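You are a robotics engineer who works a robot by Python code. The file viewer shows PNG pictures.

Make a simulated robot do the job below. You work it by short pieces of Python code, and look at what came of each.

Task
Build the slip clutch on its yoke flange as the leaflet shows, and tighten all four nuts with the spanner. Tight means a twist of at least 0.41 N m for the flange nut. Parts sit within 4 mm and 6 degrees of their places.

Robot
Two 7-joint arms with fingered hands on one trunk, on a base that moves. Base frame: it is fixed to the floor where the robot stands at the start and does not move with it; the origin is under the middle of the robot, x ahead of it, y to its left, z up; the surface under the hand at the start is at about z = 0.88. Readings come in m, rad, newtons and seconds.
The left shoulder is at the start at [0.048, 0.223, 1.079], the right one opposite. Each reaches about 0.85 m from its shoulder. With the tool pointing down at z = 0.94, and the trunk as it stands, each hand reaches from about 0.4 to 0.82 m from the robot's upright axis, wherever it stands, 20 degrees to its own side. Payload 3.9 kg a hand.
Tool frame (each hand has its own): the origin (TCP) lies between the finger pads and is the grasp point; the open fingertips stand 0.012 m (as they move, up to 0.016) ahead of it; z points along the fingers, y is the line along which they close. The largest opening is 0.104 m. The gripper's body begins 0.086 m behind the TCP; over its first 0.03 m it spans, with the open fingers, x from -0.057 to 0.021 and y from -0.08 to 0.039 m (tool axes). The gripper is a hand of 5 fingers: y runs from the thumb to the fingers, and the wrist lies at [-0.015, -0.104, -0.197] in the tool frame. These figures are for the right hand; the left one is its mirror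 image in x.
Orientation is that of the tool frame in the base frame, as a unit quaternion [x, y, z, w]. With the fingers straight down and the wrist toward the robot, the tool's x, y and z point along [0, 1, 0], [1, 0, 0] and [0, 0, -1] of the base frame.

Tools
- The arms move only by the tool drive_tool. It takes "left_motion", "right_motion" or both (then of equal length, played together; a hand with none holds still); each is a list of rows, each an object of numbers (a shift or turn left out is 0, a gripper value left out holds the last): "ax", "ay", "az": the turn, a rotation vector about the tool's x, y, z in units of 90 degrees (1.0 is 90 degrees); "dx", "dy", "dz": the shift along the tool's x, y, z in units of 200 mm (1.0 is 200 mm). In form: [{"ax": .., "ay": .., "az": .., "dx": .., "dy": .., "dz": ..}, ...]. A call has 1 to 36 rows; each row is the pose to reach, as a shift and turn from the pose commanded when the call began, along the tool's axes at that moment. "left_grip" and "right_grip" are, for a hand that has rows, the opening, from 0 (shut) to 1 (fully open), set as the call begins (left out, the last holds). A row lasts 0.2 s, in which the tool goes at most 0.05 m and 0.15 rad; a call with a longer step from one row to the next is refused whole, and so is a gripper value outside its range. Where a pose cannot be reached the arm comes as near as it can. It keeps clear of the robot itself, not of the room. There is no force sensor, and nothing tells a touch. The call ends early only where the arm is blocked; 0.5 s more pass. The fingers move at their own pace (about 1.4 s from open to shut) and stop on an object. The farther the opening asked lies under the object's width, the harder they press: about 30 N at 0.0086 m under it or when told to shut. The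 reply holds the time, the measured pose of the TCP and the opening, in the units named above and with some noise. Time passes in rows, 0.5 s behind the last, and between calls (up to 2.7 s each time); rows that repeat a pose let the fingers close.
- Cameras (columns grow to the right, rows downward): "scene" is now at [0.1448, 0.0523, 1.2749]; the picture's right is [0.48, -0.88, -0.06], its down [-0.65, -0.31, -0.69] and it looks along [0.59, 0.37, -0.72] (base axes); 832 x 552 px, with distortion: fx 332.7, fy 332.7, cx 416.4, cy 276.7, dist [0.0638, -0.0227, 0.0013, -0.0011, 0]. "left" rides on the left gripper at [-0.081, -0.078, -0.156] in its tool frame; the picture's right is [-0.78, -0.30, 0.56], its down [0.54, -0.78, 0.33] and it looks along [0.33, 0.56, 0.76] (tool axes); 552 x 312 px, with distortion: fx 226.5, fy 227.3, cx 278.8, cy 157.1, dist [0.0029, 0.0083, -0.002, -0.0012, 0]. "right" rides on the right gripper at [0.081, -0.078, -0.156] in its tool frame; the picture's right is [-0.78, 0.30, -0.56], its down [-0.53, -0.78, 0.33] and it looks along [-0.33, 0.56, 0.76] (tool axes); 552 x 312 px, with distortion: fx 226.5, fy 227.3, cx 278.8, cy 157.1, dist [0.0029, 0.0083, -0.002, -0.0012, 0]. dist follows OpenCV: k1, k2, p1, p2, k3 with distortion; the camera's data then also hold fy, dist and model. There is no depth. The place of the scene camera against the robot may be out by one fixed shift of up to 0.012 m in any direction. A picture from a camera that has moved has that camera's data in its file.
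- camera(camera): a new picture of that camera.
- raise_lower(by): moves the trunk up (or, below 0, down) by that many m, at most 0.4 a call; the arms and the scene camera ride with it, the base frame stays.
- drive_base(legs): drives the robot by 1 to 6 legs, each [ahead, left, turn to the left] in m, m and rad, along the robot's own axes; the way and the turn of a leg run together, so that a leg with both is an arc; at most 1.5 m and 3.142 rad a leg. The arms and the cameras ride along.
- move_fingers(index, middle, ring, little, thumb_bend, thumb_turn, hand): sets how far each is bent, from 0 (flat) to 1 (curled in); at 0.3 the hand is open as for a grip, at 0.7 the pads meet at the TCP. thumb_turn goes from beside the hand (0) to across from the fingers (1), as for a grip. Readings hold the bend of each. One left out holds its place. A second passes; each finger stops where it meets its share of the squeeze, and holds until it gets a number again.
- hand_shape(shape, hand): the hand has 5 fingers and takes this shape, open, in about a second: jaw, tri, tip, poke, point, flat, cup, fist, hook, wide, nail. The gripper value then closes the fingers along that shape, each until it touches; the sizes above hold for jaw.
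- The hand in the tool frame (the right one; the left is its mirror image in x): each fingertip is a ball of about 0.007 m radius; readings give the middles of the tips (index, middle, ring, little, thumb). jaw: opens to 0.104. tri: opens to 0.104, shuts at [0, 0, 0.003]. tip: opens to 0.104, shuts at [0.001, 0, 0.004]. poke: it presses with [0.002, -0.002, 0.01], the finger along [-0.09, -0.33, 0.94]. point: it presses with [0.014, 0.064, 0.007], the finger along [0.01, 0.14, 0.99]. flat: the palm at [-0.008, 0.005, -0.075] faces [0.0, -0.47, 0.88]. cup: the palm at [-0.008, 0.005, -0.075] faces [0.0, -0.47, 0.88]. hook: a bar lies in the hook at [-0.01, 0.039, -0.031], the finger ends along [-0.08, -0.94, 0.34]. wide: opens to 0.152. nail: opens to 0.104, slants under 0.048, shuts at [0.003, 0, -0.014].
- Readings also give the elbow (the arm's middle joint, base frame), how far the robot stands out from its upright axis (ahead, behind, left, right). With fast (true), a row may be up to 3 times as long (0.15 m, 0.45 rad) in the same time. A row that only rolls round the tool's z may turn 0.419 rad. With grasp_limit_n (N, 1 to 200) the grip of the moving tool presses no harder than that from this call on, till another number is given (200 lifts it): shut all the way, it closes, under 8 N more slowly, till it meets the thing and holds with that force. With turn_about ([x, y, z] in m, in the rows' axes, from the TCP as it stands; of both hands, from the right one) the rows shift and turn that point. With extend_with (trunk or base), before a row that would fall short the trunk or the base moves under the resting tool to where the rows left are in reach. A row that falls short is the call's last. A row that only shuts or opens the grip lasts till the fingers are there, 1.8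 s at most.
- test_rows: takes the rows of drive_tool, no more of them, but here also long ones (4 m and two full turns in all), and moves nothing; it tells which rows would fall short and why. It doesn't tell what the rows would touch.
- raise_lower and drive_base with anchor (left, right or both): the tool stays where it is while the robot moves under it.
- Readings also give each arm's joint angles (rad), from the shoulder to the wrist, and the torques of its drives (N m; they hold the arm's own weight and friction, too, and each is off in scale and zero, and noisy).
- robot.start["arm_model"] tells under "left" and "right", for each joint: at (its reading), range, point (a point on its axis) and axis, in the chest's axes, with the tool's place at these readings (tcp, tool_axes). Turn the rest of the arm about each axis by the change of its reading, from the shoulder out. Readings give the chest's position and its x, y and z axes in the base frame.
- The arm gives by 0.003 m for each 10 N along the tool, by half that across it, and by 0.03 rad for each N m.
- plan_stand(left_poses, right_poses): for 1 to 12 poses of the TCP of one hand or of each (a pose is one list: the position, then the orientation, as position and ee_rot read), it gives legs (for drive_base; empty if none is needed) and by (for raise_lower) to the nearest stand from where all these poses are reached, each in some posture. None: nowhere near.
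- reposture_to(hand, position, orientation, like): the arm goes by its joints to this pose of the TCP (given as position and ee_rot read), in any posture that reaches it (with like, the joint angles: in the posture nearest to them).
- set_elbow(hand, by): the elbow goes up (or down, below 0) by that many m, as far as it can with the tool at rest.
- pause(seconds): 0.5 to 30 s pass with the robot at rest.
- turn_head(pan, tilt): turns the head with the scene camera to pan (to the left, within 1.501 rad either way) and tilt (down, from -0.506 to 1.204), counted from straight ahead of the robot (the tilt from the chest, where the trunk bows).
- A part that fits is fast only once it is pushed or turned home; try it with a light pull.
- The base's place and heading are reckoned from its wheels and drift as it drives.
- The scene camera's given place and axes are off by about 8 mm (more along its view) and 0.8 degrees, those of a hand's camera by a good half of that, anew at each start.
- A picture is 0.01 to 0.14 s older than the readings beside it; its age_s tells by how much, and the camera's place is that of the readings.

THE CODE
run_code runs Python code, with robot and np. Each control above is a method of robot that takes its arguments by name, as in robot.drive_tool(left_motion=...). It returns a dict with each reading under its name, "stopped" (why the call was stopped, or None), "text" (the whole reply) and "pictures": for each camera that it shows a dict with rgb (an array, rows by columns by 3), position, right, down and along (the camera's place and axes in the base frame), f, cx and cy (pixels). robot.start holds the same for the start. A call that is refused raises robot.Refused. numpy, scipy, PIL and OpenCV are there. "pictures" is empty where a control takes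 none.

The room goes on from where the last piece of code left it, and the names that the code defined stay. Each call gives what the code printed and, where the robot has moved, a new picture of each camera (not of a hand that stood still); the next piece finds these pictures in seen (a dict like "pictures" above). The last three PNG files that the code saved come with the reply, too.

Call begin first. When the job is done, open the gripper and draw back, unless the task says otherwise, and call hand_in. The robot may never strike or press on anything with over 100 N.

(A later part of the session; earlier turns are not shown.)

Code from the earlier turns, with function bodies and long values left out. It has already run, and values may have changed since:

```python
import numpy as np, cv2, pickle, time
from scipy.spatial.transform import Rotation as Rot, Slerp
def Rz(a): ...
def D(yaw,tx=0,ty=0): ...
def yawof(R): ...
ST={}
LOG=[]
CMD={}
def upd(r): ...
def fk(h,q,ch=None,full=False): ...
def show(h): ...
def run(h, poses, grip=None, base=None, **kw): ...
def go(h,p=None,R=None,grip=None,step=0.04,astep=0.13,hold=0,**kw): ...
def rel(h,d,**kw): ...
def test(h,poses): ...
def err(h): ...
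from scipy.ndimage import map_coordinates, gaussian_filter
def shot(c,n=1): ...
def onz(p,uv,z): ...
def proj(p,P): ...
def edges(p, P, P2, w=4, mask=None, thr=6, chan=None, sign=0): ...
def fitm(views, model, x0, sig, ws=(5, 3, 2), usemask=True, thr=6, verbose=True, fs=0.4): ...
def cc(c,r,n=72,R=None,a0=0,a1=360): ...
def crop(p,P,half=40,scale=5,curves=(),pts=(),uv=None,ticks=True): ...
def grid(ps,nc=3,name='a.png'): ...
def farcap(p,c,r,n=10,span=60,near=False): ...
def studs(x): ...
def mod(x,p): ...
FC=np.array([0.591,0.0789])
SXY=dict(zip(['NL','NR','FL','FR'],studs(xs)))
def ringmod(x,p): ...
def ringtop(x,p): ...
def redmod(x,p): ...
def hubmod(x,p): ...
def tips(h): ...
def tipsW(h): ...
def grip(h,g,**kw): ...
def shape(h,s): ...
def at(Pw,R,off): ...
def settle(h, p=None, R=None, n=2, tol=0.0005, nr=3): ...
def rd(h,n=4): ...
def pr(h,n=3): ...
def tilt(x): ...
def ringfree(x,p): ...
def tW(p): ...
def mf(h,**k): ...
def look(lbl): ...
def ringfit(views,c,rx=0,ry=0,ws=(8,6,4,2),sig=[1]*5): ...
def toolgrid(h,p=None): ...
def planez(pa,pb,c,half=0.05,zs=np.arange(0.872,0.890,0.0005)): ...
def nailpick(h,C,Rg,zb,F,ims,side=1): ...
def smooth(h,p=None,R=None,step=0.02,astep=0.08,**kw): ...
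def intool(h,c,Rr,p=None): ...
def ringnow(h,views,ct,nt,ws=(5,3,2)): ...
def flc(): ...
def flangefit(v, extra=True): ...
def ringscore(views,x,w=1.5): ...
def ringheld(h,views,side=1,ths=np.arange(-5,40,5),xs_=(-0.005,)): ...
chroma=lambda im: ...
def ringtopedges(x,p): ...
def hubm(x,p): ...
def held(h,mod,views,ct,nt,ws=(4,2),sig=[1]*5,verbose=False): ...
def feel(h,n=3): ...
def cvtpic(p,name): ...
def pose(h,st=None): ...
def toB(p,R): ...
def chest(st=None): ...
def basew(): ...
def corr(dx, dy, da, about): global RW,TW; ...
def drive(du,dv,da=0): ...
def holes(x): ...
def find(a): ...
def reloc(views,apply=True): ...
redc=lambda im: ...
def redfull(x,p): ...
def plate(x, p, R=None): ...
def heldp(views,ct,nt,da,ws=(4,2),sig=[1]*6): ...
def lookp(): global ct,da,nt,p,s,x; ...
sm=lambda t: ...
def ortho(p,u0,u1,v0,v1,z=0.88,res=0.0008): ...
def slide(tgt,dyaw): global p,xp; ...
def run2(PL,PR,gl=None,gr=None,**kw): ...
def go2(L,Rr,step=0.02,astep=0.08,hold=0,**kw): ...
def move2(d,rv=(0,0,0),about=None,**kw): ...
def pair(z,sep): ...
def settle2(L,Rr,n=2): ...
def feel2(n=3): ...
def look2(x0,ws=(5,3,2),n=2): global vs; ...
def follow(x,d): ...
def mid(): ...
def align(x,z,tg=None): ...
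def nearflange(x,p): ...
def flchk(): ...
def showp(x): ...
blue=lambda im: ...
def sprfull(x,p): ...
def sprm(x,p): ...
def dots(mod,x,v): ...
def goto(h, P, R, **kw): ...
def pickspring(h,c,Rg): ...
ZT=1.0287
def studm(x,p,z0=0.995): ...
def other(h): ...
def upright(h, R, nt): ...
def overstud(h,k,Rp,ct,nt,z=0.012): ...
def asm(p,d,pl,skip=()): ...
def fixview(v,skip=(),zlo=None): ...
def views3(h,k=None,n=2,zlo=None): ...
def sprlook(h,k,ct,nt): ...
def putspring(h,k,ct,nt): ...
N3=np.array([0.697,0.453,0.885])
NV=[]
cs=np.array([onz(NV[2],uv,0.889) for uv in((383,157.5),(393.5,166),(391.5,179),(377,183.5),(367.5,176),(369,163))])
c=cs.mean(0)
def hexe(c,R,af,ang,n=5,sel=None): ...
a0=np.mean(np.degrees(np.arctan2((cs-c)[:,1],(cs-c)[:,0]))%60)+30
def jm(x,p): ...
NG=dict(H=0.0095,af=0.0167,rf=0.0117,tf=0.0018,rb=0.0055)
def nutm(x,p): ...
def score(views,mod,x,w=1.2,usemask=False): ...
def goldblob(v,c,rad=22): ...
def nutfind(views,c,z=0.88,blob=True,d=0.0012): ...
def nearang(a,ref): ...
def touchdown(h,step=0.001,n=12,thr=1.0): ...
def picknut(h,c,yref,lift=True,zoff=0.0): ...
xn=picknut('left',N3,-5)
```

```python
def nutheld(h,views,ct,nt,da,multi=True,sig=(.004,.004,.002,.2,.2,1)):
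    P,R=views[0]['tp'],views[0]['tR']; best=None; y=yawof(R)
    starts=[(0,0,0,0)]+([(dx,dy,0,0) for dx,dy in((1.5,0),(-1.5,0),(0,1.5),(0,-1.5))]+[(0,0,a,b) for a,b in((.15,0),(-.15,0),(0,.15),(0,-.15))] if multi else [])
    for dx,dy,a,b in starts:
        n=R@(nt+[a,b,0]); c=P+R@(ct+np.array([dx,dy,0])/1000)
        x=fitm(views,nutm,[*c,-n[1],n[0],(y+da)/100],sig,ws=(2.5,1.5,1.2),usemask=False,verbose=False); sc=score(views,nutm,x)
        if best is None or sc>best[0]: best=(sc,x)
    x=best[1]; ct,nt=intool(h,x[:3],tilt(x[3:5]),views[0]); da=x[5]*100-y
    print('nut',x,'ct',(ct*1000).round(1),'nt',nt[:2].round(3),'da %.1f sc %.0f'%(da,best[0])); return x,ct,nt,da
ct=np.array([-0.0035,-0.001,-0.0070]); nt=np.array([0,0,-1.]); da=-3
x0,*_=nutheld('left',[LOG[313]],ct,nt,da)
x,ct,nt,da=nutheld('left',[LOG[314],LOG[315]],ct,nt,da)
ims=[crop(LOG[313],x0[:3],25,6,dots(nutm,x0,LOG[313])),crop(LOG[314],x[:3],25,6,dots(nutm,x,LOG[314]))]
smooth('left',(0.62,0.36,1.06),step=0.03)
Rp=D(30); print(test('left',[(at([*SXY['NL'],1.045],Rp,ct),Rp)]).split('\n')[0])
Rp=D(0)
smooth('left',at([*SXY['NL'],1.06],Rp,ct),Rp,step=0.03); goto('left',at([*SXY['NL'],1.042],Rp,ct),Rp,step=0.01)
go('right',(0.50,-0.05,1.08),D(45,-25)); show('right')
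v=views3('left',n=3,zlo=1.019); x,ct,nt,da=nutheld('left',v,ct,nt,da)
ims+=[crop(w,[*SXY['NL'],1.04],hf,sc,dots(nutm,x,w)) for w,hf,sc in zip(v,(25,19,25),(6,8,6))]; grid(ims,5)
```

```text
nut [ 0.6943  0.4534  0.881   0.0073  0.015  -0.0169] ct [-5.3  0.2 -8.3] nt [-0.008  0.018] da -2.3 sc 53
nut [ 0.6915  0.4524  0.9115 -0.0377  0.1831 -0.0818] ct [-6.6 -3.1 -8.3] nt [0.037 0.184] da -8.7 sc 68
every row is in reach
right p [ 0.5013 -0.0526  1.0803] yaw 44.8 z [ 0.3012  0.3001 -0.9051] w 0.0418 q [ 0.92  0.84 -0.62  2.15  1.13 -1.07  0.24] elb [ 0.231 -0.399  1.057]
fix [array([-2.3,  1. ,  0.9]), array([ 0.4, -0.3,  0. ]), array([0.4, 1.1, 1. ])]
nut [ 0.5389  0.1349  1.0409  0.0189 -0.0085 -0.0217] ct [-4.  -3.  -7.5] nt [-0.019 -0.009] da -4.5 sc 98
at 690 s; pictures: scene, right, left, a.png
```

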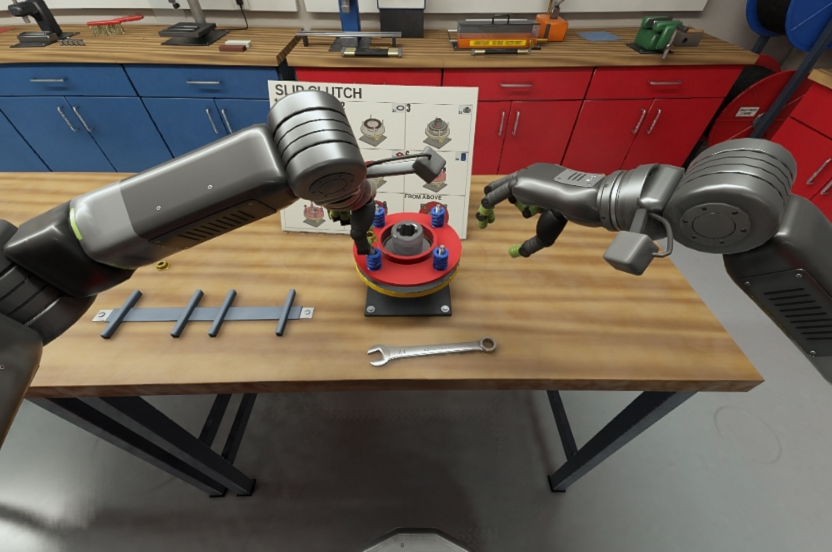

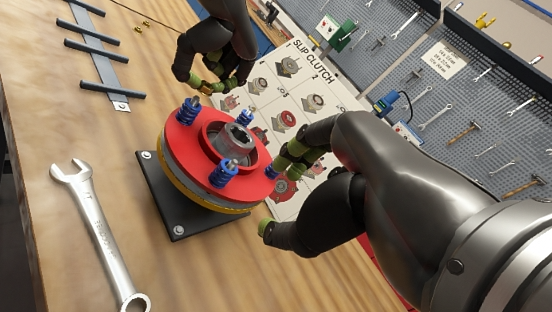

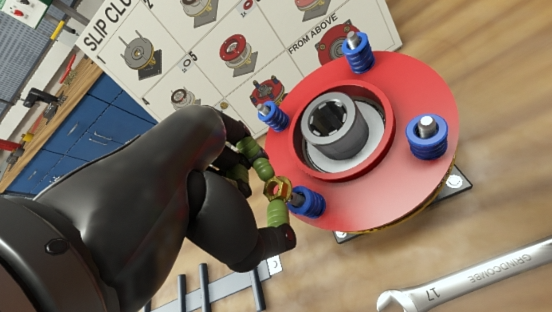

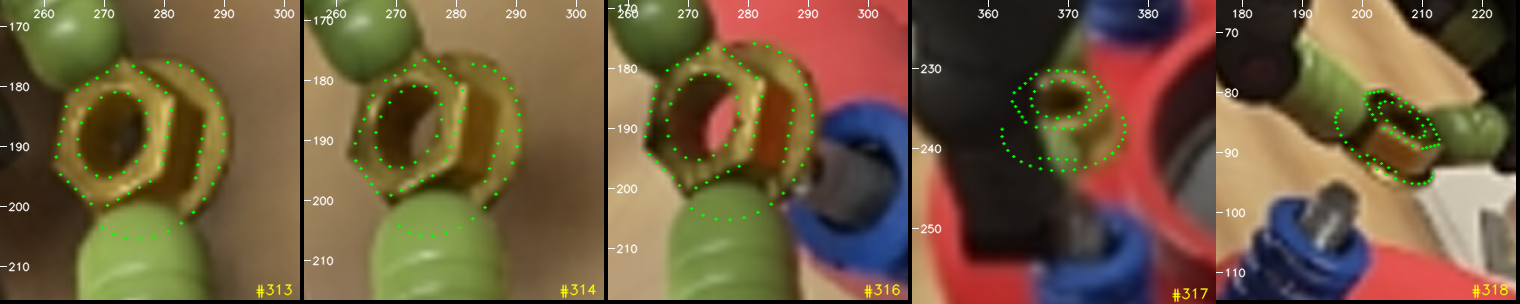

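```python
go('right',(0.47,-0.13,1.07),D(50,-25))
def spin(h,ct,y1,dz=0,astep=12,**kw):
    # turn about the vertical through tool point ct (commanded poses)
    p0,R0=CMD[h]; c=p0+R0@ct; dy=y1-yawof(R0); n=int(max(2,np.ceil(abs(dy)/astep)))
    ps=[]
    for i in range(1,n+1):
        R=Rz(dy*i/n)@R0; ps.append((c+[0,0,dz*i/n]-R@ct,R))
    return run(h,ps,**kw)
spin('left',ct,55,astep=8); show('left')
def nutlook(h,k,multi=True):
    global ct,nt,da,v,x
    v=views3(h,n=3,zlo=1.019); x,ct,nt,da=nutheld(h,v,ct,nt,da,multi); e=x[:2]-SXY[k]; print('off',(e*1000).round(1),'gap %.1f'%((x[2]-ZT)*1000)); return e
def nutims(k): return [crop(w,[*SXY[k],1.035],hf,sc,dots(nutm,x,w)) for w,hf,sc in zip(v,(25,19,19),(6,8,8))]
for it in range(3):
    e=nutlook('left','NL')
    if it>0 and np.linalg.norm(e)<0.0007: break
    rel('left',[-e[0],-e[1],ZT+0.004-x[2]],step=0.004)
grid(nutims('NL'),3)
```

```text
left p [0.5345 0.1396 1.0354] yaw 57.3 z [ 0.001  -0.0026 -1.    ] w 0.0163 q [ 1.72  0.28 -1.58  1.6   1.18 -2.02  2.22] elb [0.369 0.354 1.226]
fix [array([ 0.1,  1.3, -0.3]), array([-0.4, -0.2,  0.7]), array([-0.8,  2.1,  0.6])]
nut [ 0.5386  0.1364  1.0411 -0.0095 -0.0007  0.5427] ct [-4.5  0.6 -5.4] nt [0.003 0.006] da -3.0 sc 82
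off [3.3 2.8] gap 12.4
fix [array([-0.9,  1.1, -0.7]), array([-1. , -0.1,  1. ]), array([ 0.8,  3.6, -1.2])]
nut [ 0.5361  0.1339  1.0329  0.0596 -0.0504  0.5336] ct [-4.4  1.1 -5.5] nt [ 0.008 -0.079] da -3.9 sc 88
off [0.8 0.3] gap 4.2
fix [array([-1. ,  0.1, -0. ]), array([-2. , -0.1,  2.4]), array([-1.1,  2. ,  0.3])]
nut [ 0.5352  0.1331  1.0323 -0.0047 -0.0359  0.5491] ct [-5.8 -1.5 -6.8] nt [ 0.03  -0.017] da -2.4 sc 80
off [-0.  -0.5] gap 3.6
at 695 s; pictures: scene, right, left, a.png
```

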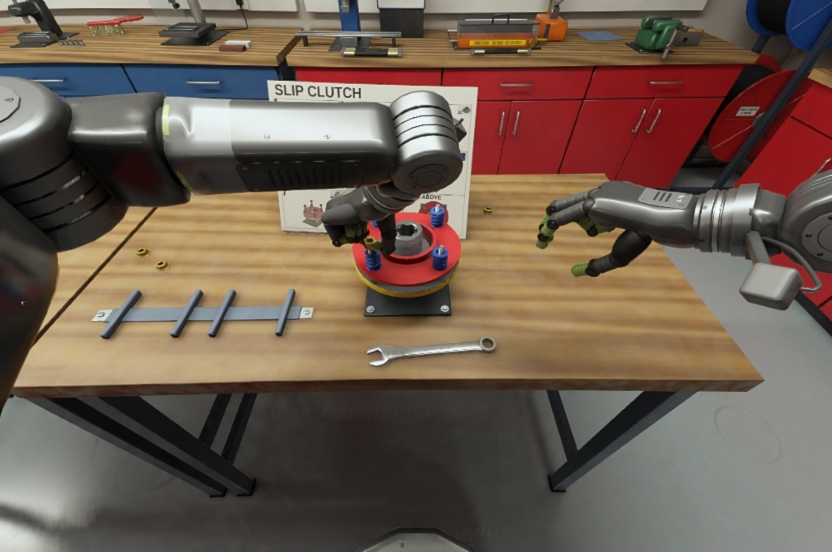

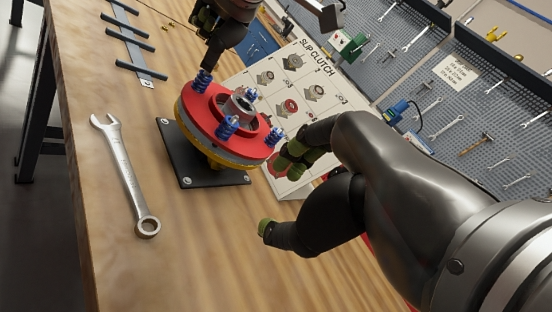

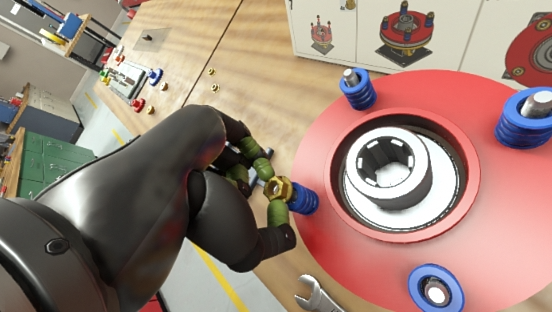

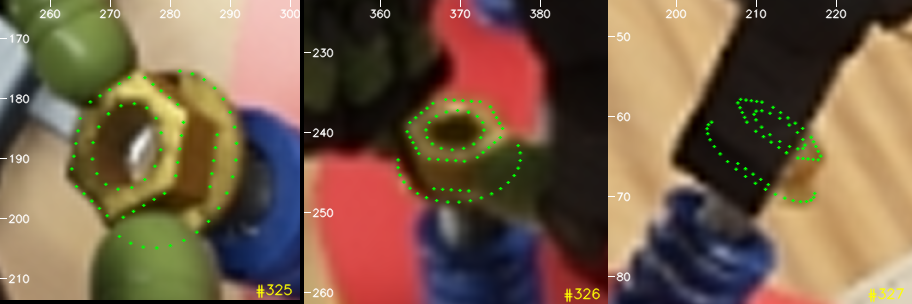

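```python
def force(h,dT):
    # tool force from joint torque changes (least squares, force on the hand)
    P,Rt,pts,axs=fk(h,ST[h+'_joint angles'],None,True); J=np.array([np.cross(a,P-x_) for a,x_ in zip(axs,pts)])
    w=np.array([1,.6,1,1,2,2,2.]); return -np.linalg.lstsq(J*w[:,None],dT*w,rcond=None)[0]
P0,T0=feel('left',4); zb=x[2]-P0[2]
for i in range(12):
    rel('left',[0,0,-0.001]); P,T=feel('left',3); f=force('left',T-T0); print('cmd %.4f nut %.4f'%(CMD['left'][0][2],P[2]+zb),P[:2],f.round(1),ST['left_width'])
    if f[2]>3.5: break
e=nutlook('left','NL'); grid(nutims('NL'),3)
```

```text
cmd 1.0238 nut 1.0316 [0.5298 0.1368] [-0.3 -0.5  0.5] 0.0162
cmd 1.0228 nut 1.0316 [0.5295 0.1375] [ 0.3  0.1 -1.2] 0.0162
cmd 1.0218 nut 1.0303 [0.5297 0.1368] [-0.4 -0.4  0.2] 0.0162
cmd 1.0208 nut 1.0290 [0.5309 0.1377] [0.2 1.1 0.3] 0.0149
cmd 1.0198 nut 1.0279 [0.5298 0.1368] [-0.6  1.2  2.6] 0.0128
cmd 1.0188 nut 1.0276 [0.5298 0.1368] [0.1 1.3 3.4] 0.0129
cmd 1.0178 nut 1.0277 [0.5293 0.1366] [-1.1  0.8  6.4] 0.0131
fix [array([-0.5,  0.9, -1.4]), array([ 1.4, -0.5, -1. ]), array([ 0.9,  1.3, -0.1])]
nut [ 0.5348  0.1334  1.0255  0.0317 -0.0423  0.5151] ct [-5.4  0.7 -3.1] nt [ 0.014 -0.049] da -5.8 sc 73
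off [-0.5 -0.2] gap -3.2
at 700 s; pictures: scene, left, a.png
```

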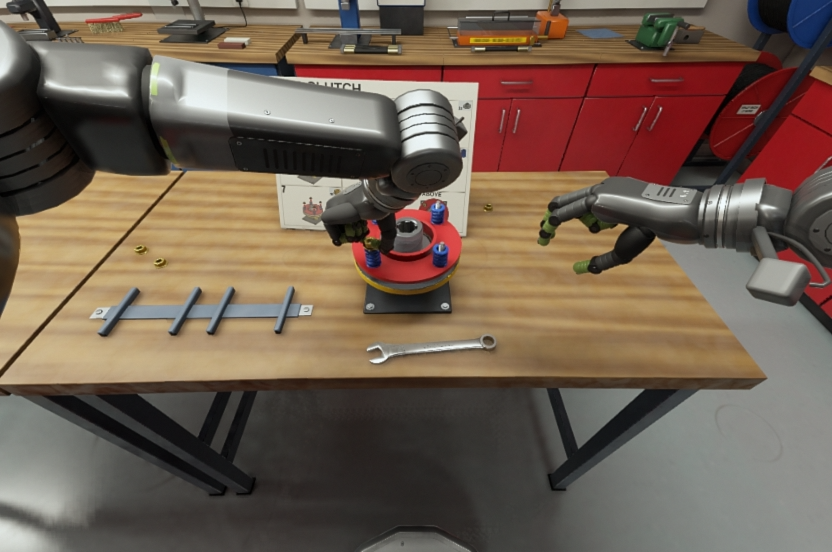

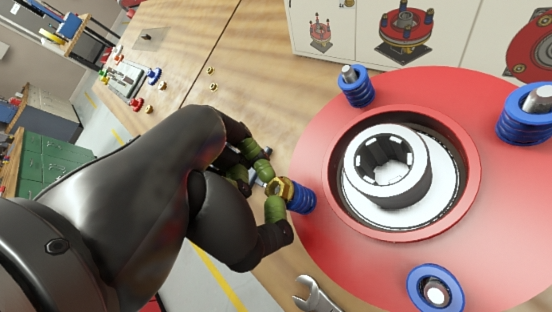

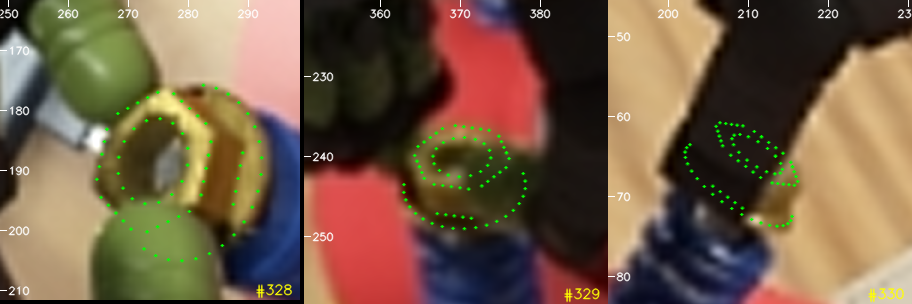

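```python
rel('left',[0,0,0.001])
P,R=pose('left'); cs_=R.T@(np.array([*SXY['NL'],1.026])+v[0]['fix']-P); cs_[2]=0; print(cs_)
ims=[]
for y in(20,-20,-60,-95):
    spin('left',cs_,y,astep=8); P,T=feel('left',2); p=shot('left',2); s=shot('scene',2)
    print(y,'axis',((pose('left')[0]+pose('left')[1]@cs_)[:2]-SXY['NL'])*1000,'z %.4f'%P[2],ST['left_width'],np.array(ST['left_joint angles']).round(2))
    ims.append(np.vstack([crop(p,[*SXY['NL'],1.03],25,6),crop(s,[*SXY['NL'],1.03],(19,14),8)[:,:300]]))
grid(ims,4)
```

```text
[-0.0057  0.001   0.    ]
20 axis [-0.4068  0.6075] z 1.0213 0.0128 [ 1.97  0.42 -1.89  1.85  1.21 -1.48  1.85]
-20 axis [0.5336 0.6225] z 1.0206 0.0127 [ 1.92  0.64 -1.86  1.9   1.2  -1.05  1.12]
-60 axis [ 3.2523 -0.2102] z 1.0196 0.012 [ 1.84  0.7  -1.77  1.71  1.75 -0.84 -0.02]
-95 axis [ 1.7316 -0.3754] z 1.0206 0.0123 [ 1.69  0.6  -1.57  1.41  2.12 -1.17 -0.88]
at 706 s; pictures: scene, left, a.png
```

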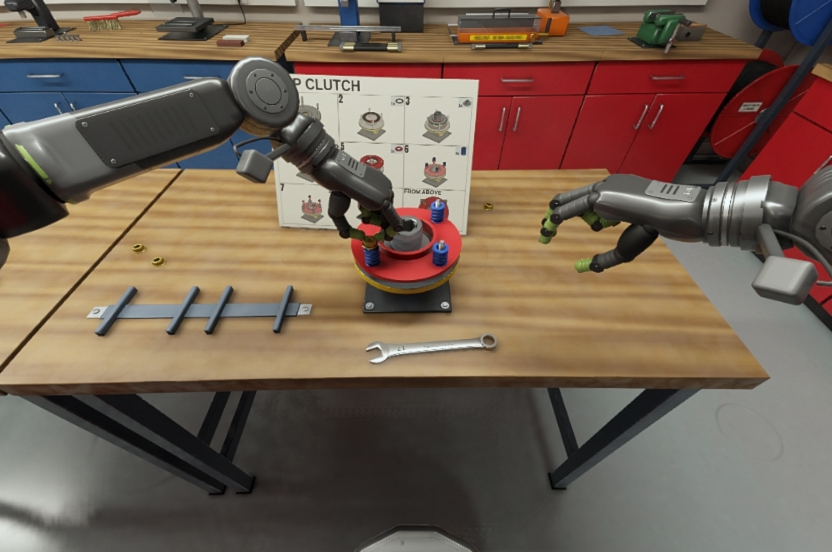

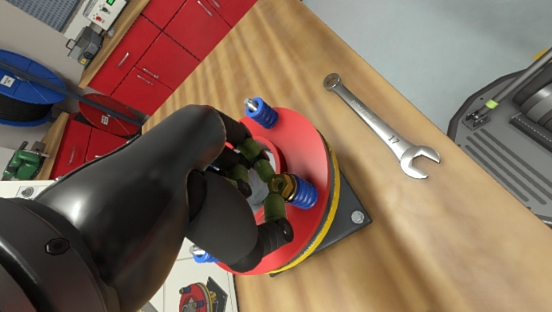

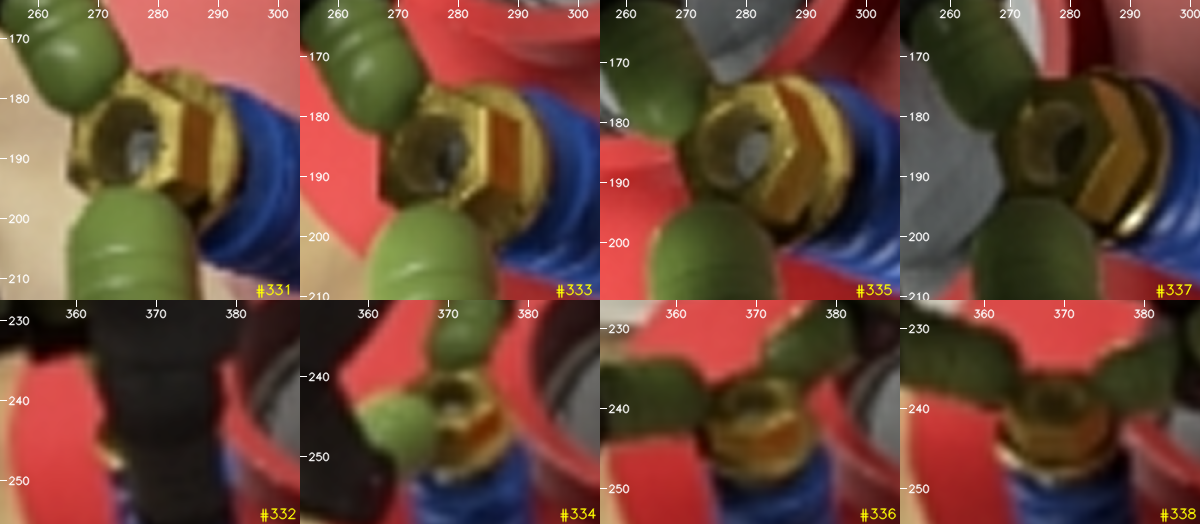

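```python
grip('left',0.30,hold=2); rel('left',[0,0,0.025],step=0.01)
def nutstud(views,k,z0=1.024,a0=None,free=False,zs=(0,)):
    best=None
    for dz in zs:
      for a in((0,0.15,0.3,0.45) if a0 is None else (a0,)):
        x=fitm(views,nutm,[*SXY[k],z0+dz,0,0,a],[.001,.001,.01,.2,.2,1] if free else [3e-4,3e-4,.01,1e-5,1e-5,1],ws=(2.5,1.5,1.2),usemask=False,verbose=False); sc=score(views,nutm,x)
        if best is None or sc>best[0]: best=(sc,x)
    x=best[1]; print(k,'z %.4f ang %.1f'%(x[2],x[5]*100%60),'off',((x[:2]-SXY[k])*1000).round(1),'tilt',x[3:5].round(2),'sc %.0f'%best[0]); return x
P,R=CMD['left']; go('left',at([*SXY['NL'],1.05],D(-60),[-0.004,0,0]),D(-60)); v1=shot('left',3); fixview(v1,zlo=1.019)
go('left',at([*SXY['NL'],1.05],D(0),[-0.004,0,0]),D(0)); v=views3('left',n=3,zlo=1.019)
x=nutstud(v+[v1],'NL',zs=(-0.002,0,0.002)); x=nutstud(v+[v1],'NL',x[2],x[5],True)
grid([crop(w,[*SXY['NL'],1.025],hf,sc,dots(nutm,x,w)) for w,hf,sc in zip(v+[v1],(25,19,19,25),(7,9,9,7))],4)
```

```text
fix [array([-1.3,  0.6,  0.9]), array([-0.7, -0.1,  0.8]), array([1.5, 1. , 1.1])]
NL z 1.0241 ang 55.9 off [0.1 0.1] tilt [-0. -0.] sc 141
NL z 1.0239 ang 55.4 off [ 0.2 -0.2] tilt [-0.03 -0.  ] sc 143
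at 712 s; pictures: scene, left, a.png
```

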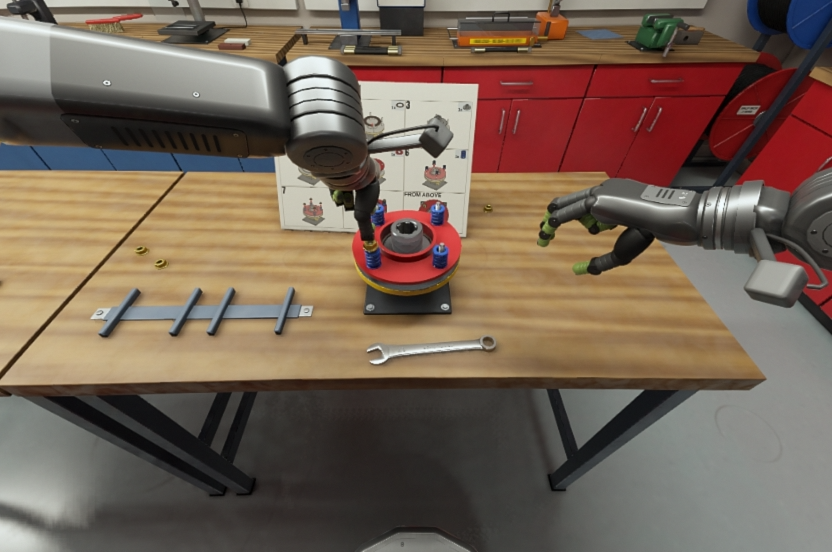

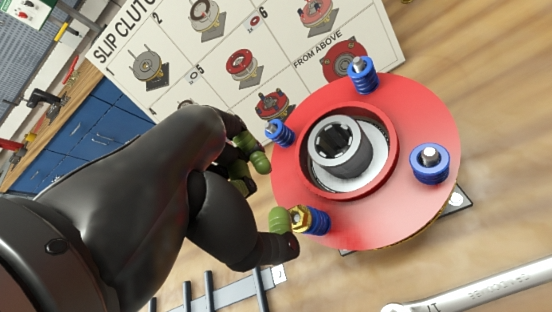

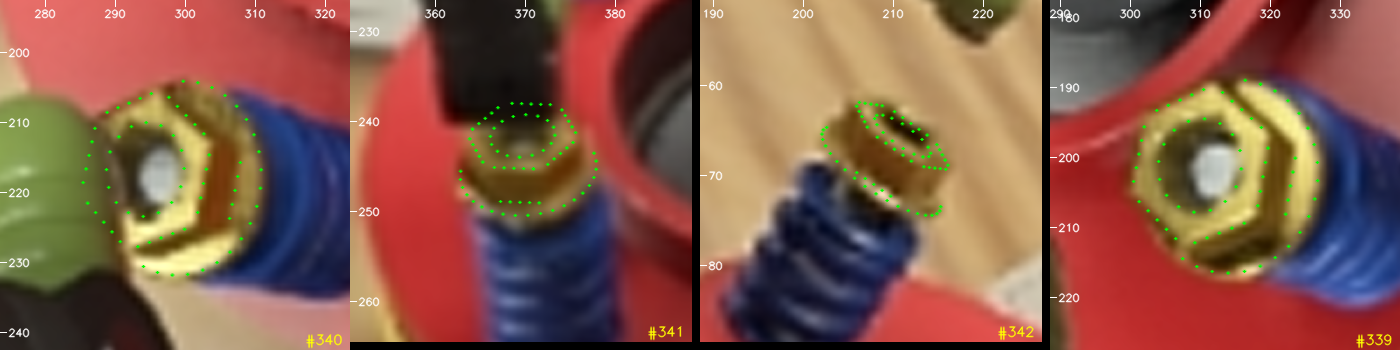

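```python
HOFF={'left':np.array([-0.001,0.0008,0]),'right':np.array([-0.0003,0.0003,0])}
AX={'left':np.array([-0.0035,-0.0005,0]),'right':np.array([0.0035,-0.0005,0])}
def axpose(h,k,y,z): R=D(y); return at(np.array([*SXY[k],z])+HOFF[h],R,AX[h]),R
def spinto(h,k,y1,z,astep=8,**kw):
    y0=yawof(CMD[h][1]); n=int(max(1,np.ceil(abs(y1-y0)/astep))); p0,R0=CMD[h]; c0=p0+R0@AX[h]; c1=np.array([*SXY[k],z])+HOFF[h]
    return run(h,[(c0+(c1-c0)*i/n-D(y0+(y1-y0)*i/n)@AX[h],D(y0+(y1-y0)*i/n)) for i in range(1,n+1)],**kw)
def nutang(h,k,z,a0=None,n=1):
    v=shot(h,n); best=None; P=v['tp']; c=np.array([*SXY[k],z])+HOFF[h]
    for a in((0,0.15,0.3,0.45) if a0 is None else (a0/100,a0/100+0.15,a0/100+0.3,a0/100+0.45)):
      for d in((0,0),(0.0012,0),(-0.0012,0),(0,0.0012),(0,-0.0012)):
        x=fitm([v],nutm,[c[0]+d[0],c[1]+d[1],z,0,0,a],[.002,.002,1e-5,1e-5,1e-5,1],ws=(2.5,1.3),usemask=False,verbose=False); sc=score([v],nutm,x)
        if best is None or sc>best[0]: best=(sc,x)
    return best[1][5]*100%60,v,best[1],best[0]
def stroke(h,k,z,ang,yhi,ylo,F=5,seg=3,pitch=0.0015):
    y0=yhi-((yhi-ang)%60)
    if y0<yhi-35: y0=yhi   # no flat near the start: grip anyhow
    zt=z-0.0085
    spinto(h,k,y0,zt,grip=0.33); Pg,Rg=axpose(h,k,y0,zt); settle(h,Pg,Rg,n=1); dz=CMD[h][0][2]-zt
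    grip(h,0.0,grasp_limit_n=F,hold=2); w0=ST[h+'_width']; out=[]; a,v,_,_=nutang(h,k,z); yp=yawof(v['tR']); tot=0; ims=[crop(v,[*SXY[k],z+0.005],22,4,ticks=False)]
    for y in np.linspace(y0,ylo,seg+1)[1:]:
        spinto(h,k,y,zt+dz*0.5+pitch*(y-y0)/360); a1,v,x,sc=nutang(h,k,z+pitch*(y-y0)/360); dy=yawof(v['tR'])-yp; yp+=dy
        slip=(a1-a-dy+8)%60-8; tot+=dy+slip; a=a1; out.append('%.0f/%.0f'%(dy+slip,dy)); ims.append(crop(v,[*SXY[k],z+0.005],22,4,ticks=False))
    w1=ST[h+'_width']; grip(h,0.33,hold=2)
    print('y0 %.0f w %.4f %.4f'%(y0,w0,w1),out,'turn %.0f'%tot); return tot,a,ims
def nutheight(h,k,z,y=None):
    y=(-40 if h=='left' else 40) if y is None else y
    rel(h,[0,0,0.02],step=0.01); spinto(h,k,y,z+0.018); v=views3(h,n=2,zlo=1.019); x=nutstud(v,k,z,zs=(-0.0015,0,0.0015)); return x,v
z=1.0241; ang=55.9; IM=[]
spinto('left','NL',50,1.045); spinto('left','NL',50,z-0.006)
for i in range(3):
    tot,ang,ims=stroke('left','NL',z,ang,50,-100); z+=tot/360*0.0015; IM+=ims
x,v=nutheight('left','NL',z); grid(IM+[crop(w,[*SXY['NL'],1.025],hf,sc,ticks=False) for w,hf,sc in zip(v,(22,15,15),(4,6,6))],8)
```

```text
y0 50 w 0.0161 0.0000 ['-19/-48', '-12/-50', '-50/-50'] turn -82
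y0 36 w 0.0172 0.0000 ['-18/-43', '4/-45', '-23/-45'] turn -37
y0 50 w 0.0094 0.0000 ['-31/-48', '-10/-50', '-53/-50'] turn -95
fix [array([-0.4,  0.7,  0.6]), array([-0.9, -0. ,  1.1]), array([2.3, 1.9, 0.4])]
NL z 1.0184 ang 5.4 off [2.5 1.2] tilt [-0.  0.] sc 62
at 758 s; pictures: scene, left, a.png
```

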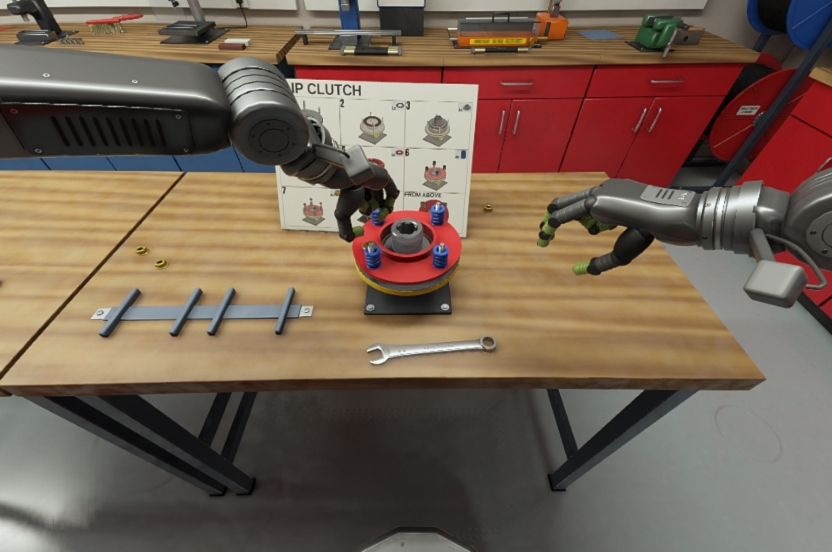

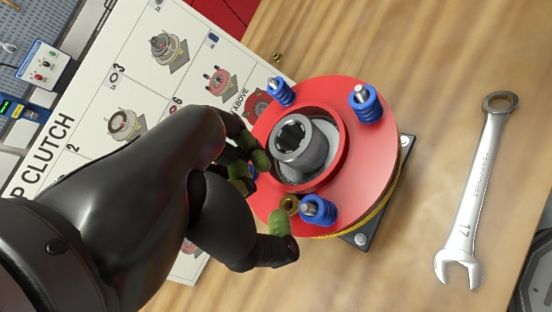

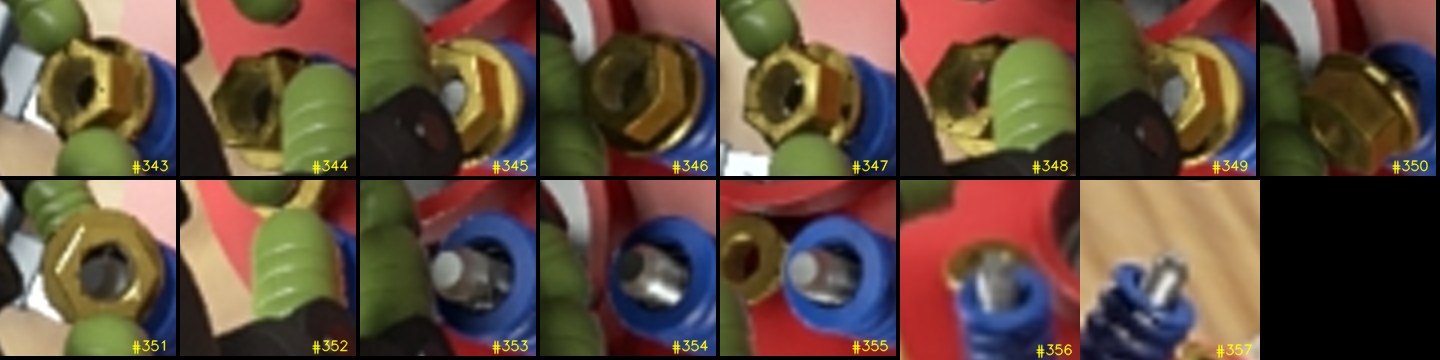

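```python
rel('left',[0,0,0.03],step=0.015); go('left',(0.55,0.20,1.08),D(-50)); v1=shot('left',3)
go('left',(0.58,0.21,1.08),D(0)); v=views3('left',n=3,zlo=1.019)
Nn=np.array([0.558,0.135,0.99])
grid([crop(w,Nn,hf,sc) for w,hf,sc in zip(v+[v1],(45,30,30,45),(4.5,6.75,6.75,4.5))],4)
grid([crop(LOG[i],None,(60,50),3,uv=(280,190),pts=tW(LOG[i])[[0,4]]) for i in(343,344,345,347,348)],5,'b.png')
for i in(343,344,345,346,347,348):
    w=LOG[i]; print(i,((w['tp']+w['tR']@AX['left'])[:2]-SXY['NL'])*1000,w['tp'][2].round(4),np.array(w['st']['left_fingertips'])[[0,4]].tolist())
```

```text
fix [array([ 0.8, -1.6, -3.3]), array([-0.6, -0.2,  0.7]), array([-2. ,  0.2,  1.4])]
343 [-1.9022  1.0897] 1.0175 [[-0.003, 0.015, -0.0133], [-0.0033, -0.0181, -0.0146]]
344 [ 7.671  -7.6505] 1.0199 [[-0.0036, 0.0106, -0.0152], [-0.0075, -0.0186, -0.0138]]
345 [15.7792 -7.0528] 1.023 [[-0.005, 0.0052, -0.0154], [-0.0072, -0.0057, -0.0164]]
346 [15.1612 -3.8488] 1.0167 [[-0.0053, 0.0042, -0.0134], [-0.0035, -0.0069, -0.016]]
347 [-1.2009  0.8058] 1.0164 [[-0.0022, 0.0153, -0.0147], [-0.0017, -0.0181, -0.0144]]
348 [ 8.6475 -8.6209] 1.0194 [[-0.0038, 0.0111, -0.0154], [-0.0076, -0.0192, -0.0138]]
at 761 s; pictures: scene, left, a.png, b.png
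```

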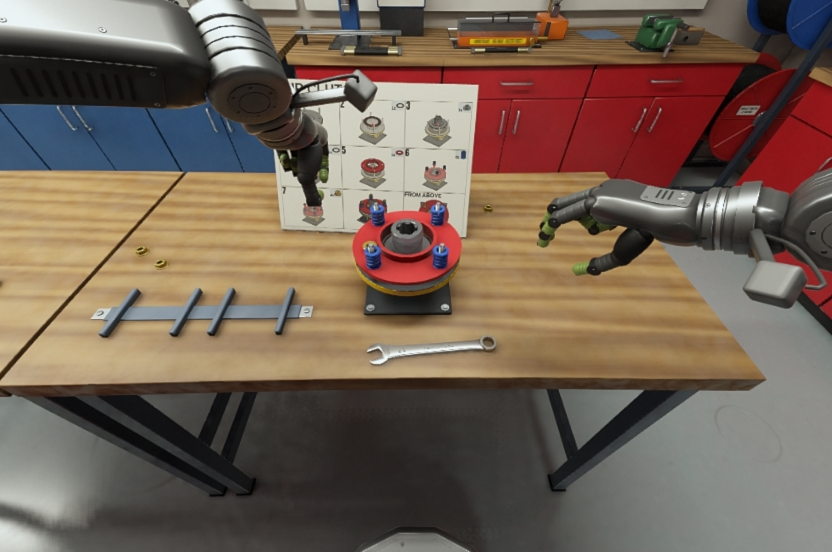

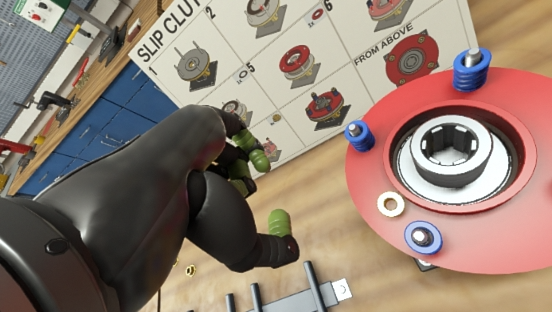

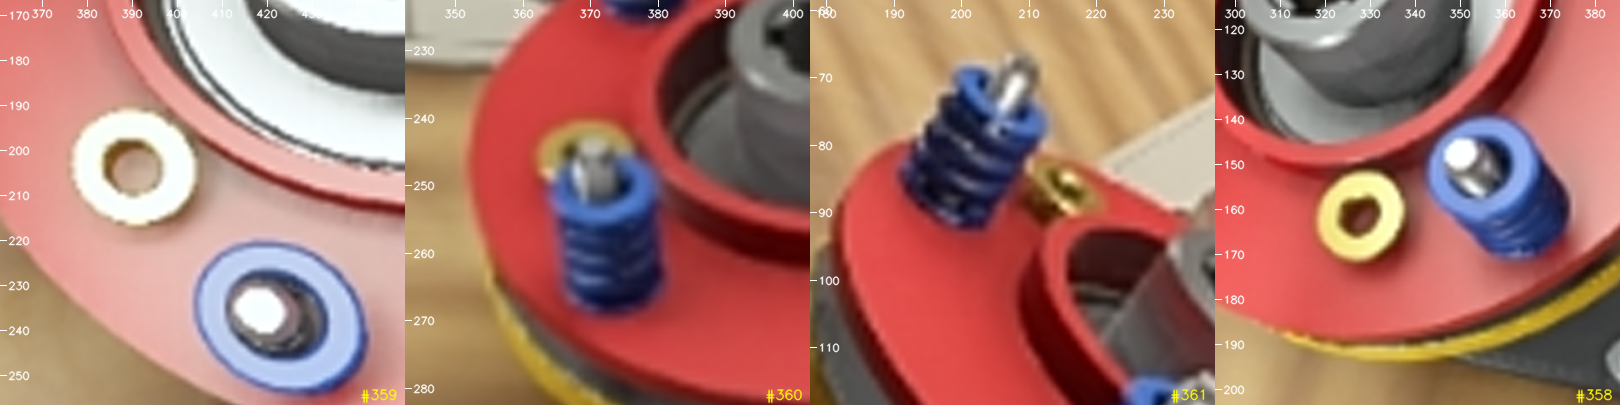

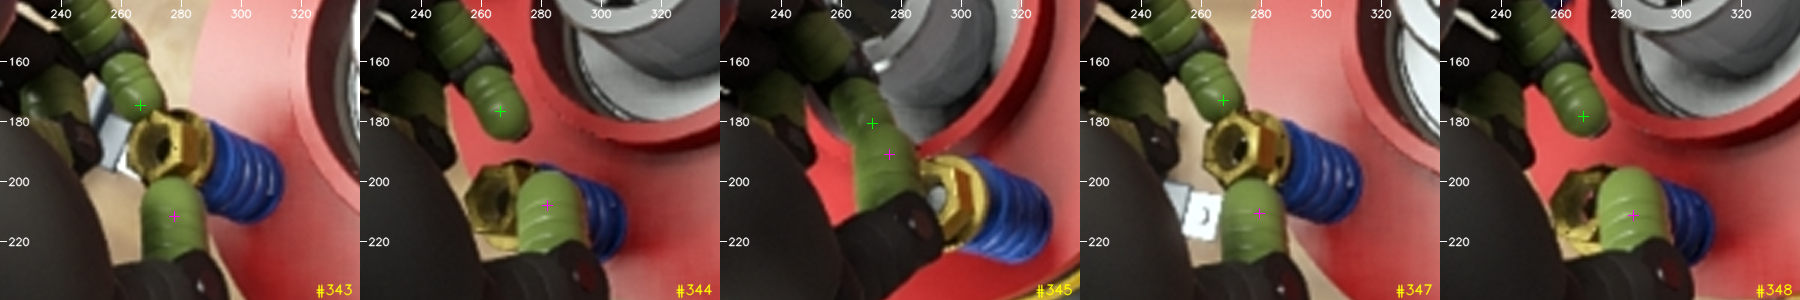

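```python
print(err('left'),err('right')); show('left')
for i in(331,333,335,337,339,340,355,358,359):
    w=LOG[i]; P,R=pose('left',w['st']); print(i,P,'yaw %.1f'%yawof(R),R[:2,2])
print('expected 339',at([*SXY['NL'],1.05],D(-60),[-0.004,0,0]),'340',at([*SXY['NL'],1.05],D(0),[-0.004,0,0]))
r=rel('left',[0,0,0.005]); print(r['text'][:200]); print([k for k in r.keys() if k not in robot.start])
```

```text
(array([13.9397, -1.5806,  0.3   ]), array([ 0.0458, -0.2521,  2.6936])) (array([ 2.5673, -2.1137,  0.3   ]), array([ 0.2477, -0.315 , -0.0605]))
left p [0.5939 0.2084 1.0803] yaw 2.7 z [ 0.0044  0.0009 -1.    ] w 0.0342 q [ 2.23  0.57 -2.15  1.7   1.44 -1.01  1.22] elb [0.288 0.447 1.341]
331 [0.5317 0.1391 1.0213] yaw 22.5 [0.0012 0.0043]
333 [0.5366 0.14   1.0206] yaw -17.7 [0.0035 0.0019]
335 [0.5428 0.1373 1.0196] yaw -57.3 [ 0.0028 -0.0057]
337 [0.5427 0.134  1.0206] yaw -92.4 [ 0.0023 -0.0105]
339 [0.5544 0.1336 1.0502] yaw -57.3 [0.0059 0.0009]
340 [0.5513 0.1329 1.0501] yaw 2.7 [-0.0031 -0.0025]
355 [0.5528 0.1334 1.0427] yaw -37.4 [-0.0032 -0.0031]
358 [0.5621 0.1981 1.0797] yaw -47.3 [-0.003  -0.0048]
359 [0.5939 0.2084 1.0803] yaw 2.7 [0.0044 0.0009]
expected 339 [0.5387 0.1356 1.05  ] 340 [0.5353 0.1376 1.05  ]
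t: 761.9
left_position: [0.5081, 0.3693, 1.085]
left_ee_rot: [0.584, 0.812, 0.004, 0.001]
left_width: 0.0342
left_shape: nail
left_bend: [0.68, 0.93, 0.95, 0.96, 0.49, 1.0]
left_fingertips: [[-0.0018,
["left joints allow a turn about the tool's z of"]
at 762 s; pictures: scene, left
```

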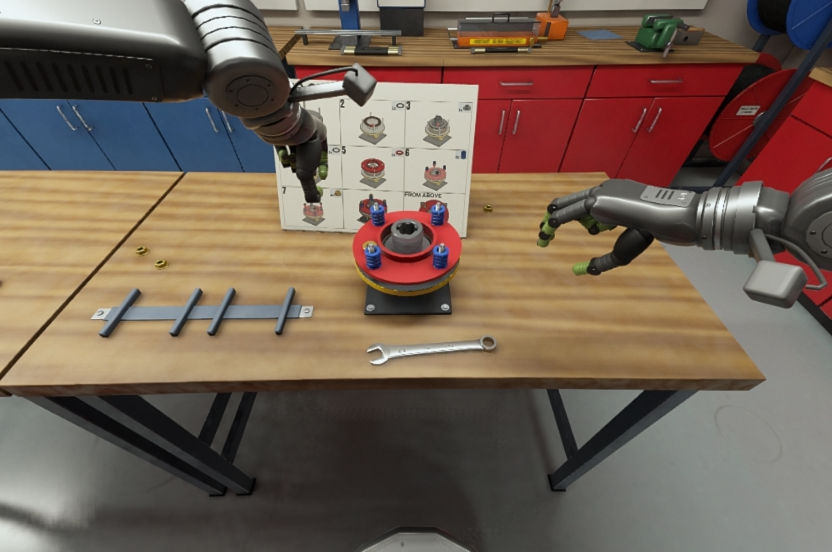

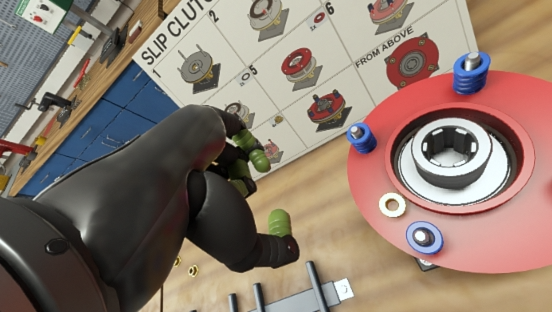

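```python
lib='''
def sync(h=None,n=3):
    for x_ in ([h] if h else ['left','right']):
        ps=[]
        for k in range(n):
            upd(robot.camera(camera=x_)); ps.append(pose(x_))
        CMD[x_]=(np.mean([q[0] for q in ps],0),Rot.from_matrix(np.array([q[1] for q in ps])).mean().as_matrix())
def drift(h):
    a,b=err(h); return np.linalg.norm(a),np.linalg.norm(b)
def fly(h,p=None,R=None,sm=False,**kw):
    # free-air move to an absolute pose: resync first if the stored command has drifted
    a,b=drift(h)
    if a>2.5 or b>0.7: sync(h)
    r=(smooth if sm else go)(h,p,R,**kw); a,b=drift(h)
    if a>5 or b>1.2: print('WARN',h,'off by',err(h)); sync(h)
    return r
def exact(h,P,R,n=2,tol=0.0007):
    # free air: bring the measured pose to P,R and leave the stored command equal to the measured pose
    for i in range(n+1):
        sync(h); p0,R0=CMD[h]; e=np.array(P)-p0
        if i==n or (np.linalg.norm(e)<tol and np.linalg.norm(Rot.from_matrix(R@R0.T).as_rotvec())<0.005): break
        go(h,P,R,step=0.01)
    return (e*1000).round(1)
'''
open('lib6.py','w').write(lib); exec(lib)
sync()
def upnut(x,p): return [cc(x[:3],0.0117,24,tilt(x[3:5])),cc(x[:3],0.0053,16,tilt(x[3:5]))]
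c=onz(LOG[359],(390.5,203.5),0.996); print(c)
fixview(LOG[358],zlo=1.019)
for vv in([LOG[359]],[LOG[358]]): x=fitm(vv,upnut,[*c,0,0],[1,1,1e-5,1e-5,1e-5],ws=(5,3,2),usemask=False)
print(LOG[359]['fix'],LOG[358]['fix'])
shape('left','tip'); grip('left',0.6,hold=2); pr('left')
fly('left',(0.566,0.18,1.06),D(-85)); v=views3('left',zlo=1.019); x=fitm(v[:1],upnut,[*x[:2],0.996,0,0],[1,1,1e-5,1e-5,1e-5],ws=(4,3,2),usemask=False); NU=x[:3].copy()
grid([crop(w,NU,hf,sc,dots(upnut,x,w),tW(v[0])[[0,4]]) for w,hf,sc in zip(v,(70,45,45),(3,4.6,4.6))],3)
```

```text
[0.5695 0.1429 0.996 ]
fit [ 0.5699  0.1433  0.996   0.     -0.    ] n 40 med 0.27 in 0.78
fit [ 0.5712  0.1423  0.996  -0.     -0.    ] n 40 med 0.26 in 1.00
[ 0.0008 -0.0016 -0.0033] [-0.0002  0.0001 -0.0006]
left p [0.5937 0.2098 1.0847] yaw 2.3 z [0.0032 0.0025] w 0.0630 tips [[-0.4, 38.9, 3.9], [9.1, -3.7, -47.7], [25.5, -7.4, -56.0], [-0.1, -38.9, 2.7]] err [-0.   0.3 -0.3]
fix [array([-0.8,  0.5,  0.5]), array([-0.9, -0.3,  1.2]), array([1.2, 1.1, 0.7])]
fit [ 0.5712  0.1424  0.996  -0.     -0.    ] n 40 med 0.23 in 1.00
at 767 s; pictures: scene, left, a.png
```

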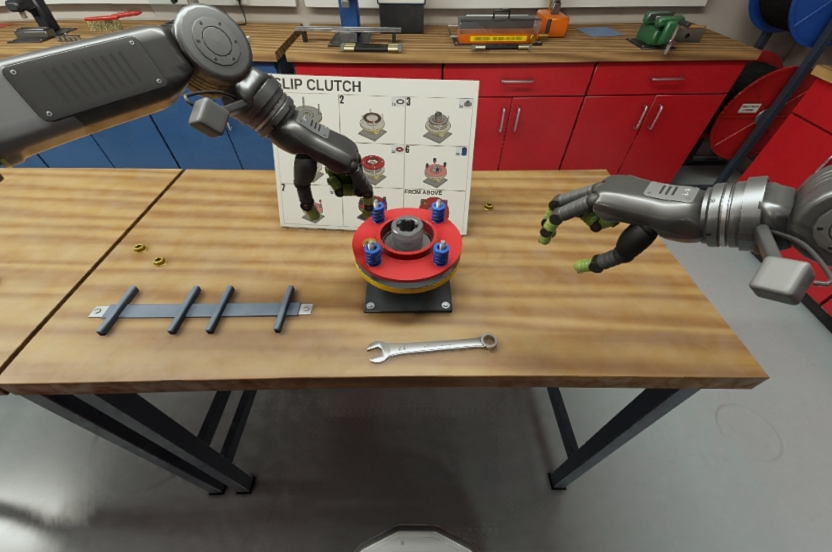

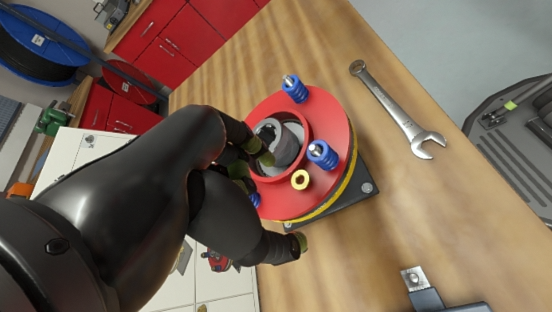

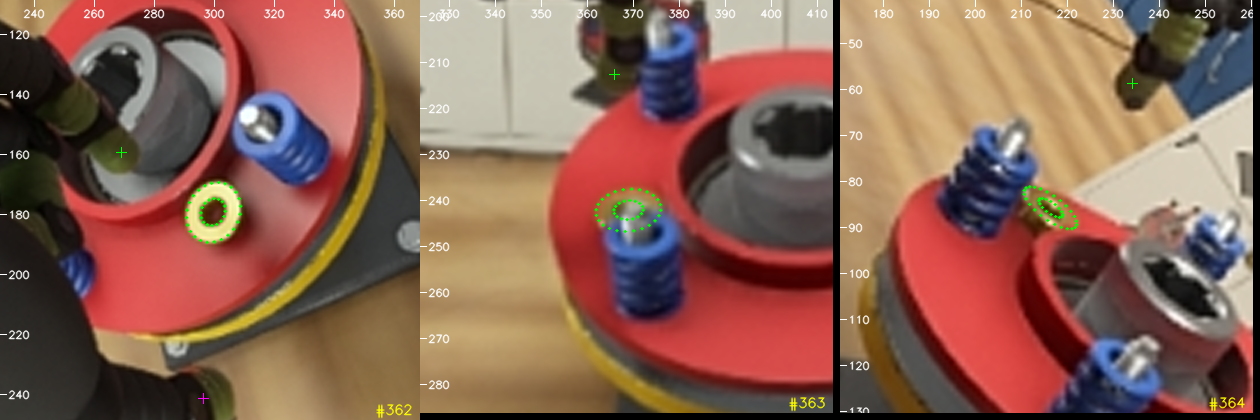

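```python
Rg=D(-85); T=rd('left',3)[0]; off=T[0].copy(); print(off)
Pg=at(NU+HOFF['left']+[0,0,0.02],Rg,off); fly('left',Pg,Rg,step=0.012); print(exact('left',Pg,Rg))
v0=shot('left',2)
Pg=at(NU+HOFF['left']+[0,0,0.009],Rg,off); go('left',Pg,Rg,step=0.004); print(exact('left',Pg,Rg)); P=touchdown('left',thr=0.8)
v1=shot('left',2); ims=[crop(w,NU,30,6,pts=tW(w)[[0]]) for w in(v0,v1)]
if abs(tipsW('left')[0,2]-1.0005)<0.003:
    d=np.array([FC[0],FC[1]+0.079])-NU[:2]
    smooth('left',CMD['left'][0]+[d[0],d[1]*0.6,0],step=0.003); smooth('left',CMD['left'][0]+[0,d[1]*0.4,0],step=0.003); v2=shot('left',2); ims.append(crop(v2,None,30,6,uv=(270,160)))
rel('left',[0,0,0.05],step=0.008); v=views3('left',zlo=1.019)
x=fitm(v[:1],upnut,[FC[0],FC[1]+0.079,0.996,0,0],[1,1,1e-5,1e-5,1e-5],ws=(7,4,3,2),usemask=False); NU=x[:3].copy()
ims+=[crop(w,NU,hf,sc,dots(upnut,x,w)) for w,hf,sc in zip(v,(45,30),(4,6))]; grid(ims,5)
```

```text
[-0.0004  0.0389  0.0039]
[ 0.2  0.6 -2.3]
[-0.6  0.1 -0.9]
touch z 1.0059 cmd 1.0068 [-0.9 -0.4 -0.4  0. ]
fix [array([-0.8,  0. , -0.9]), array([-0.8, -0. ,  0.8]), array([ 1.2,  1.5, -1. ])]
fit [ 0.5916  0.1583  0.996  -0.     -0.    ] n 14 med 0.46 in 0.71
at 779 s; pictures: scene, left, a.png
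```

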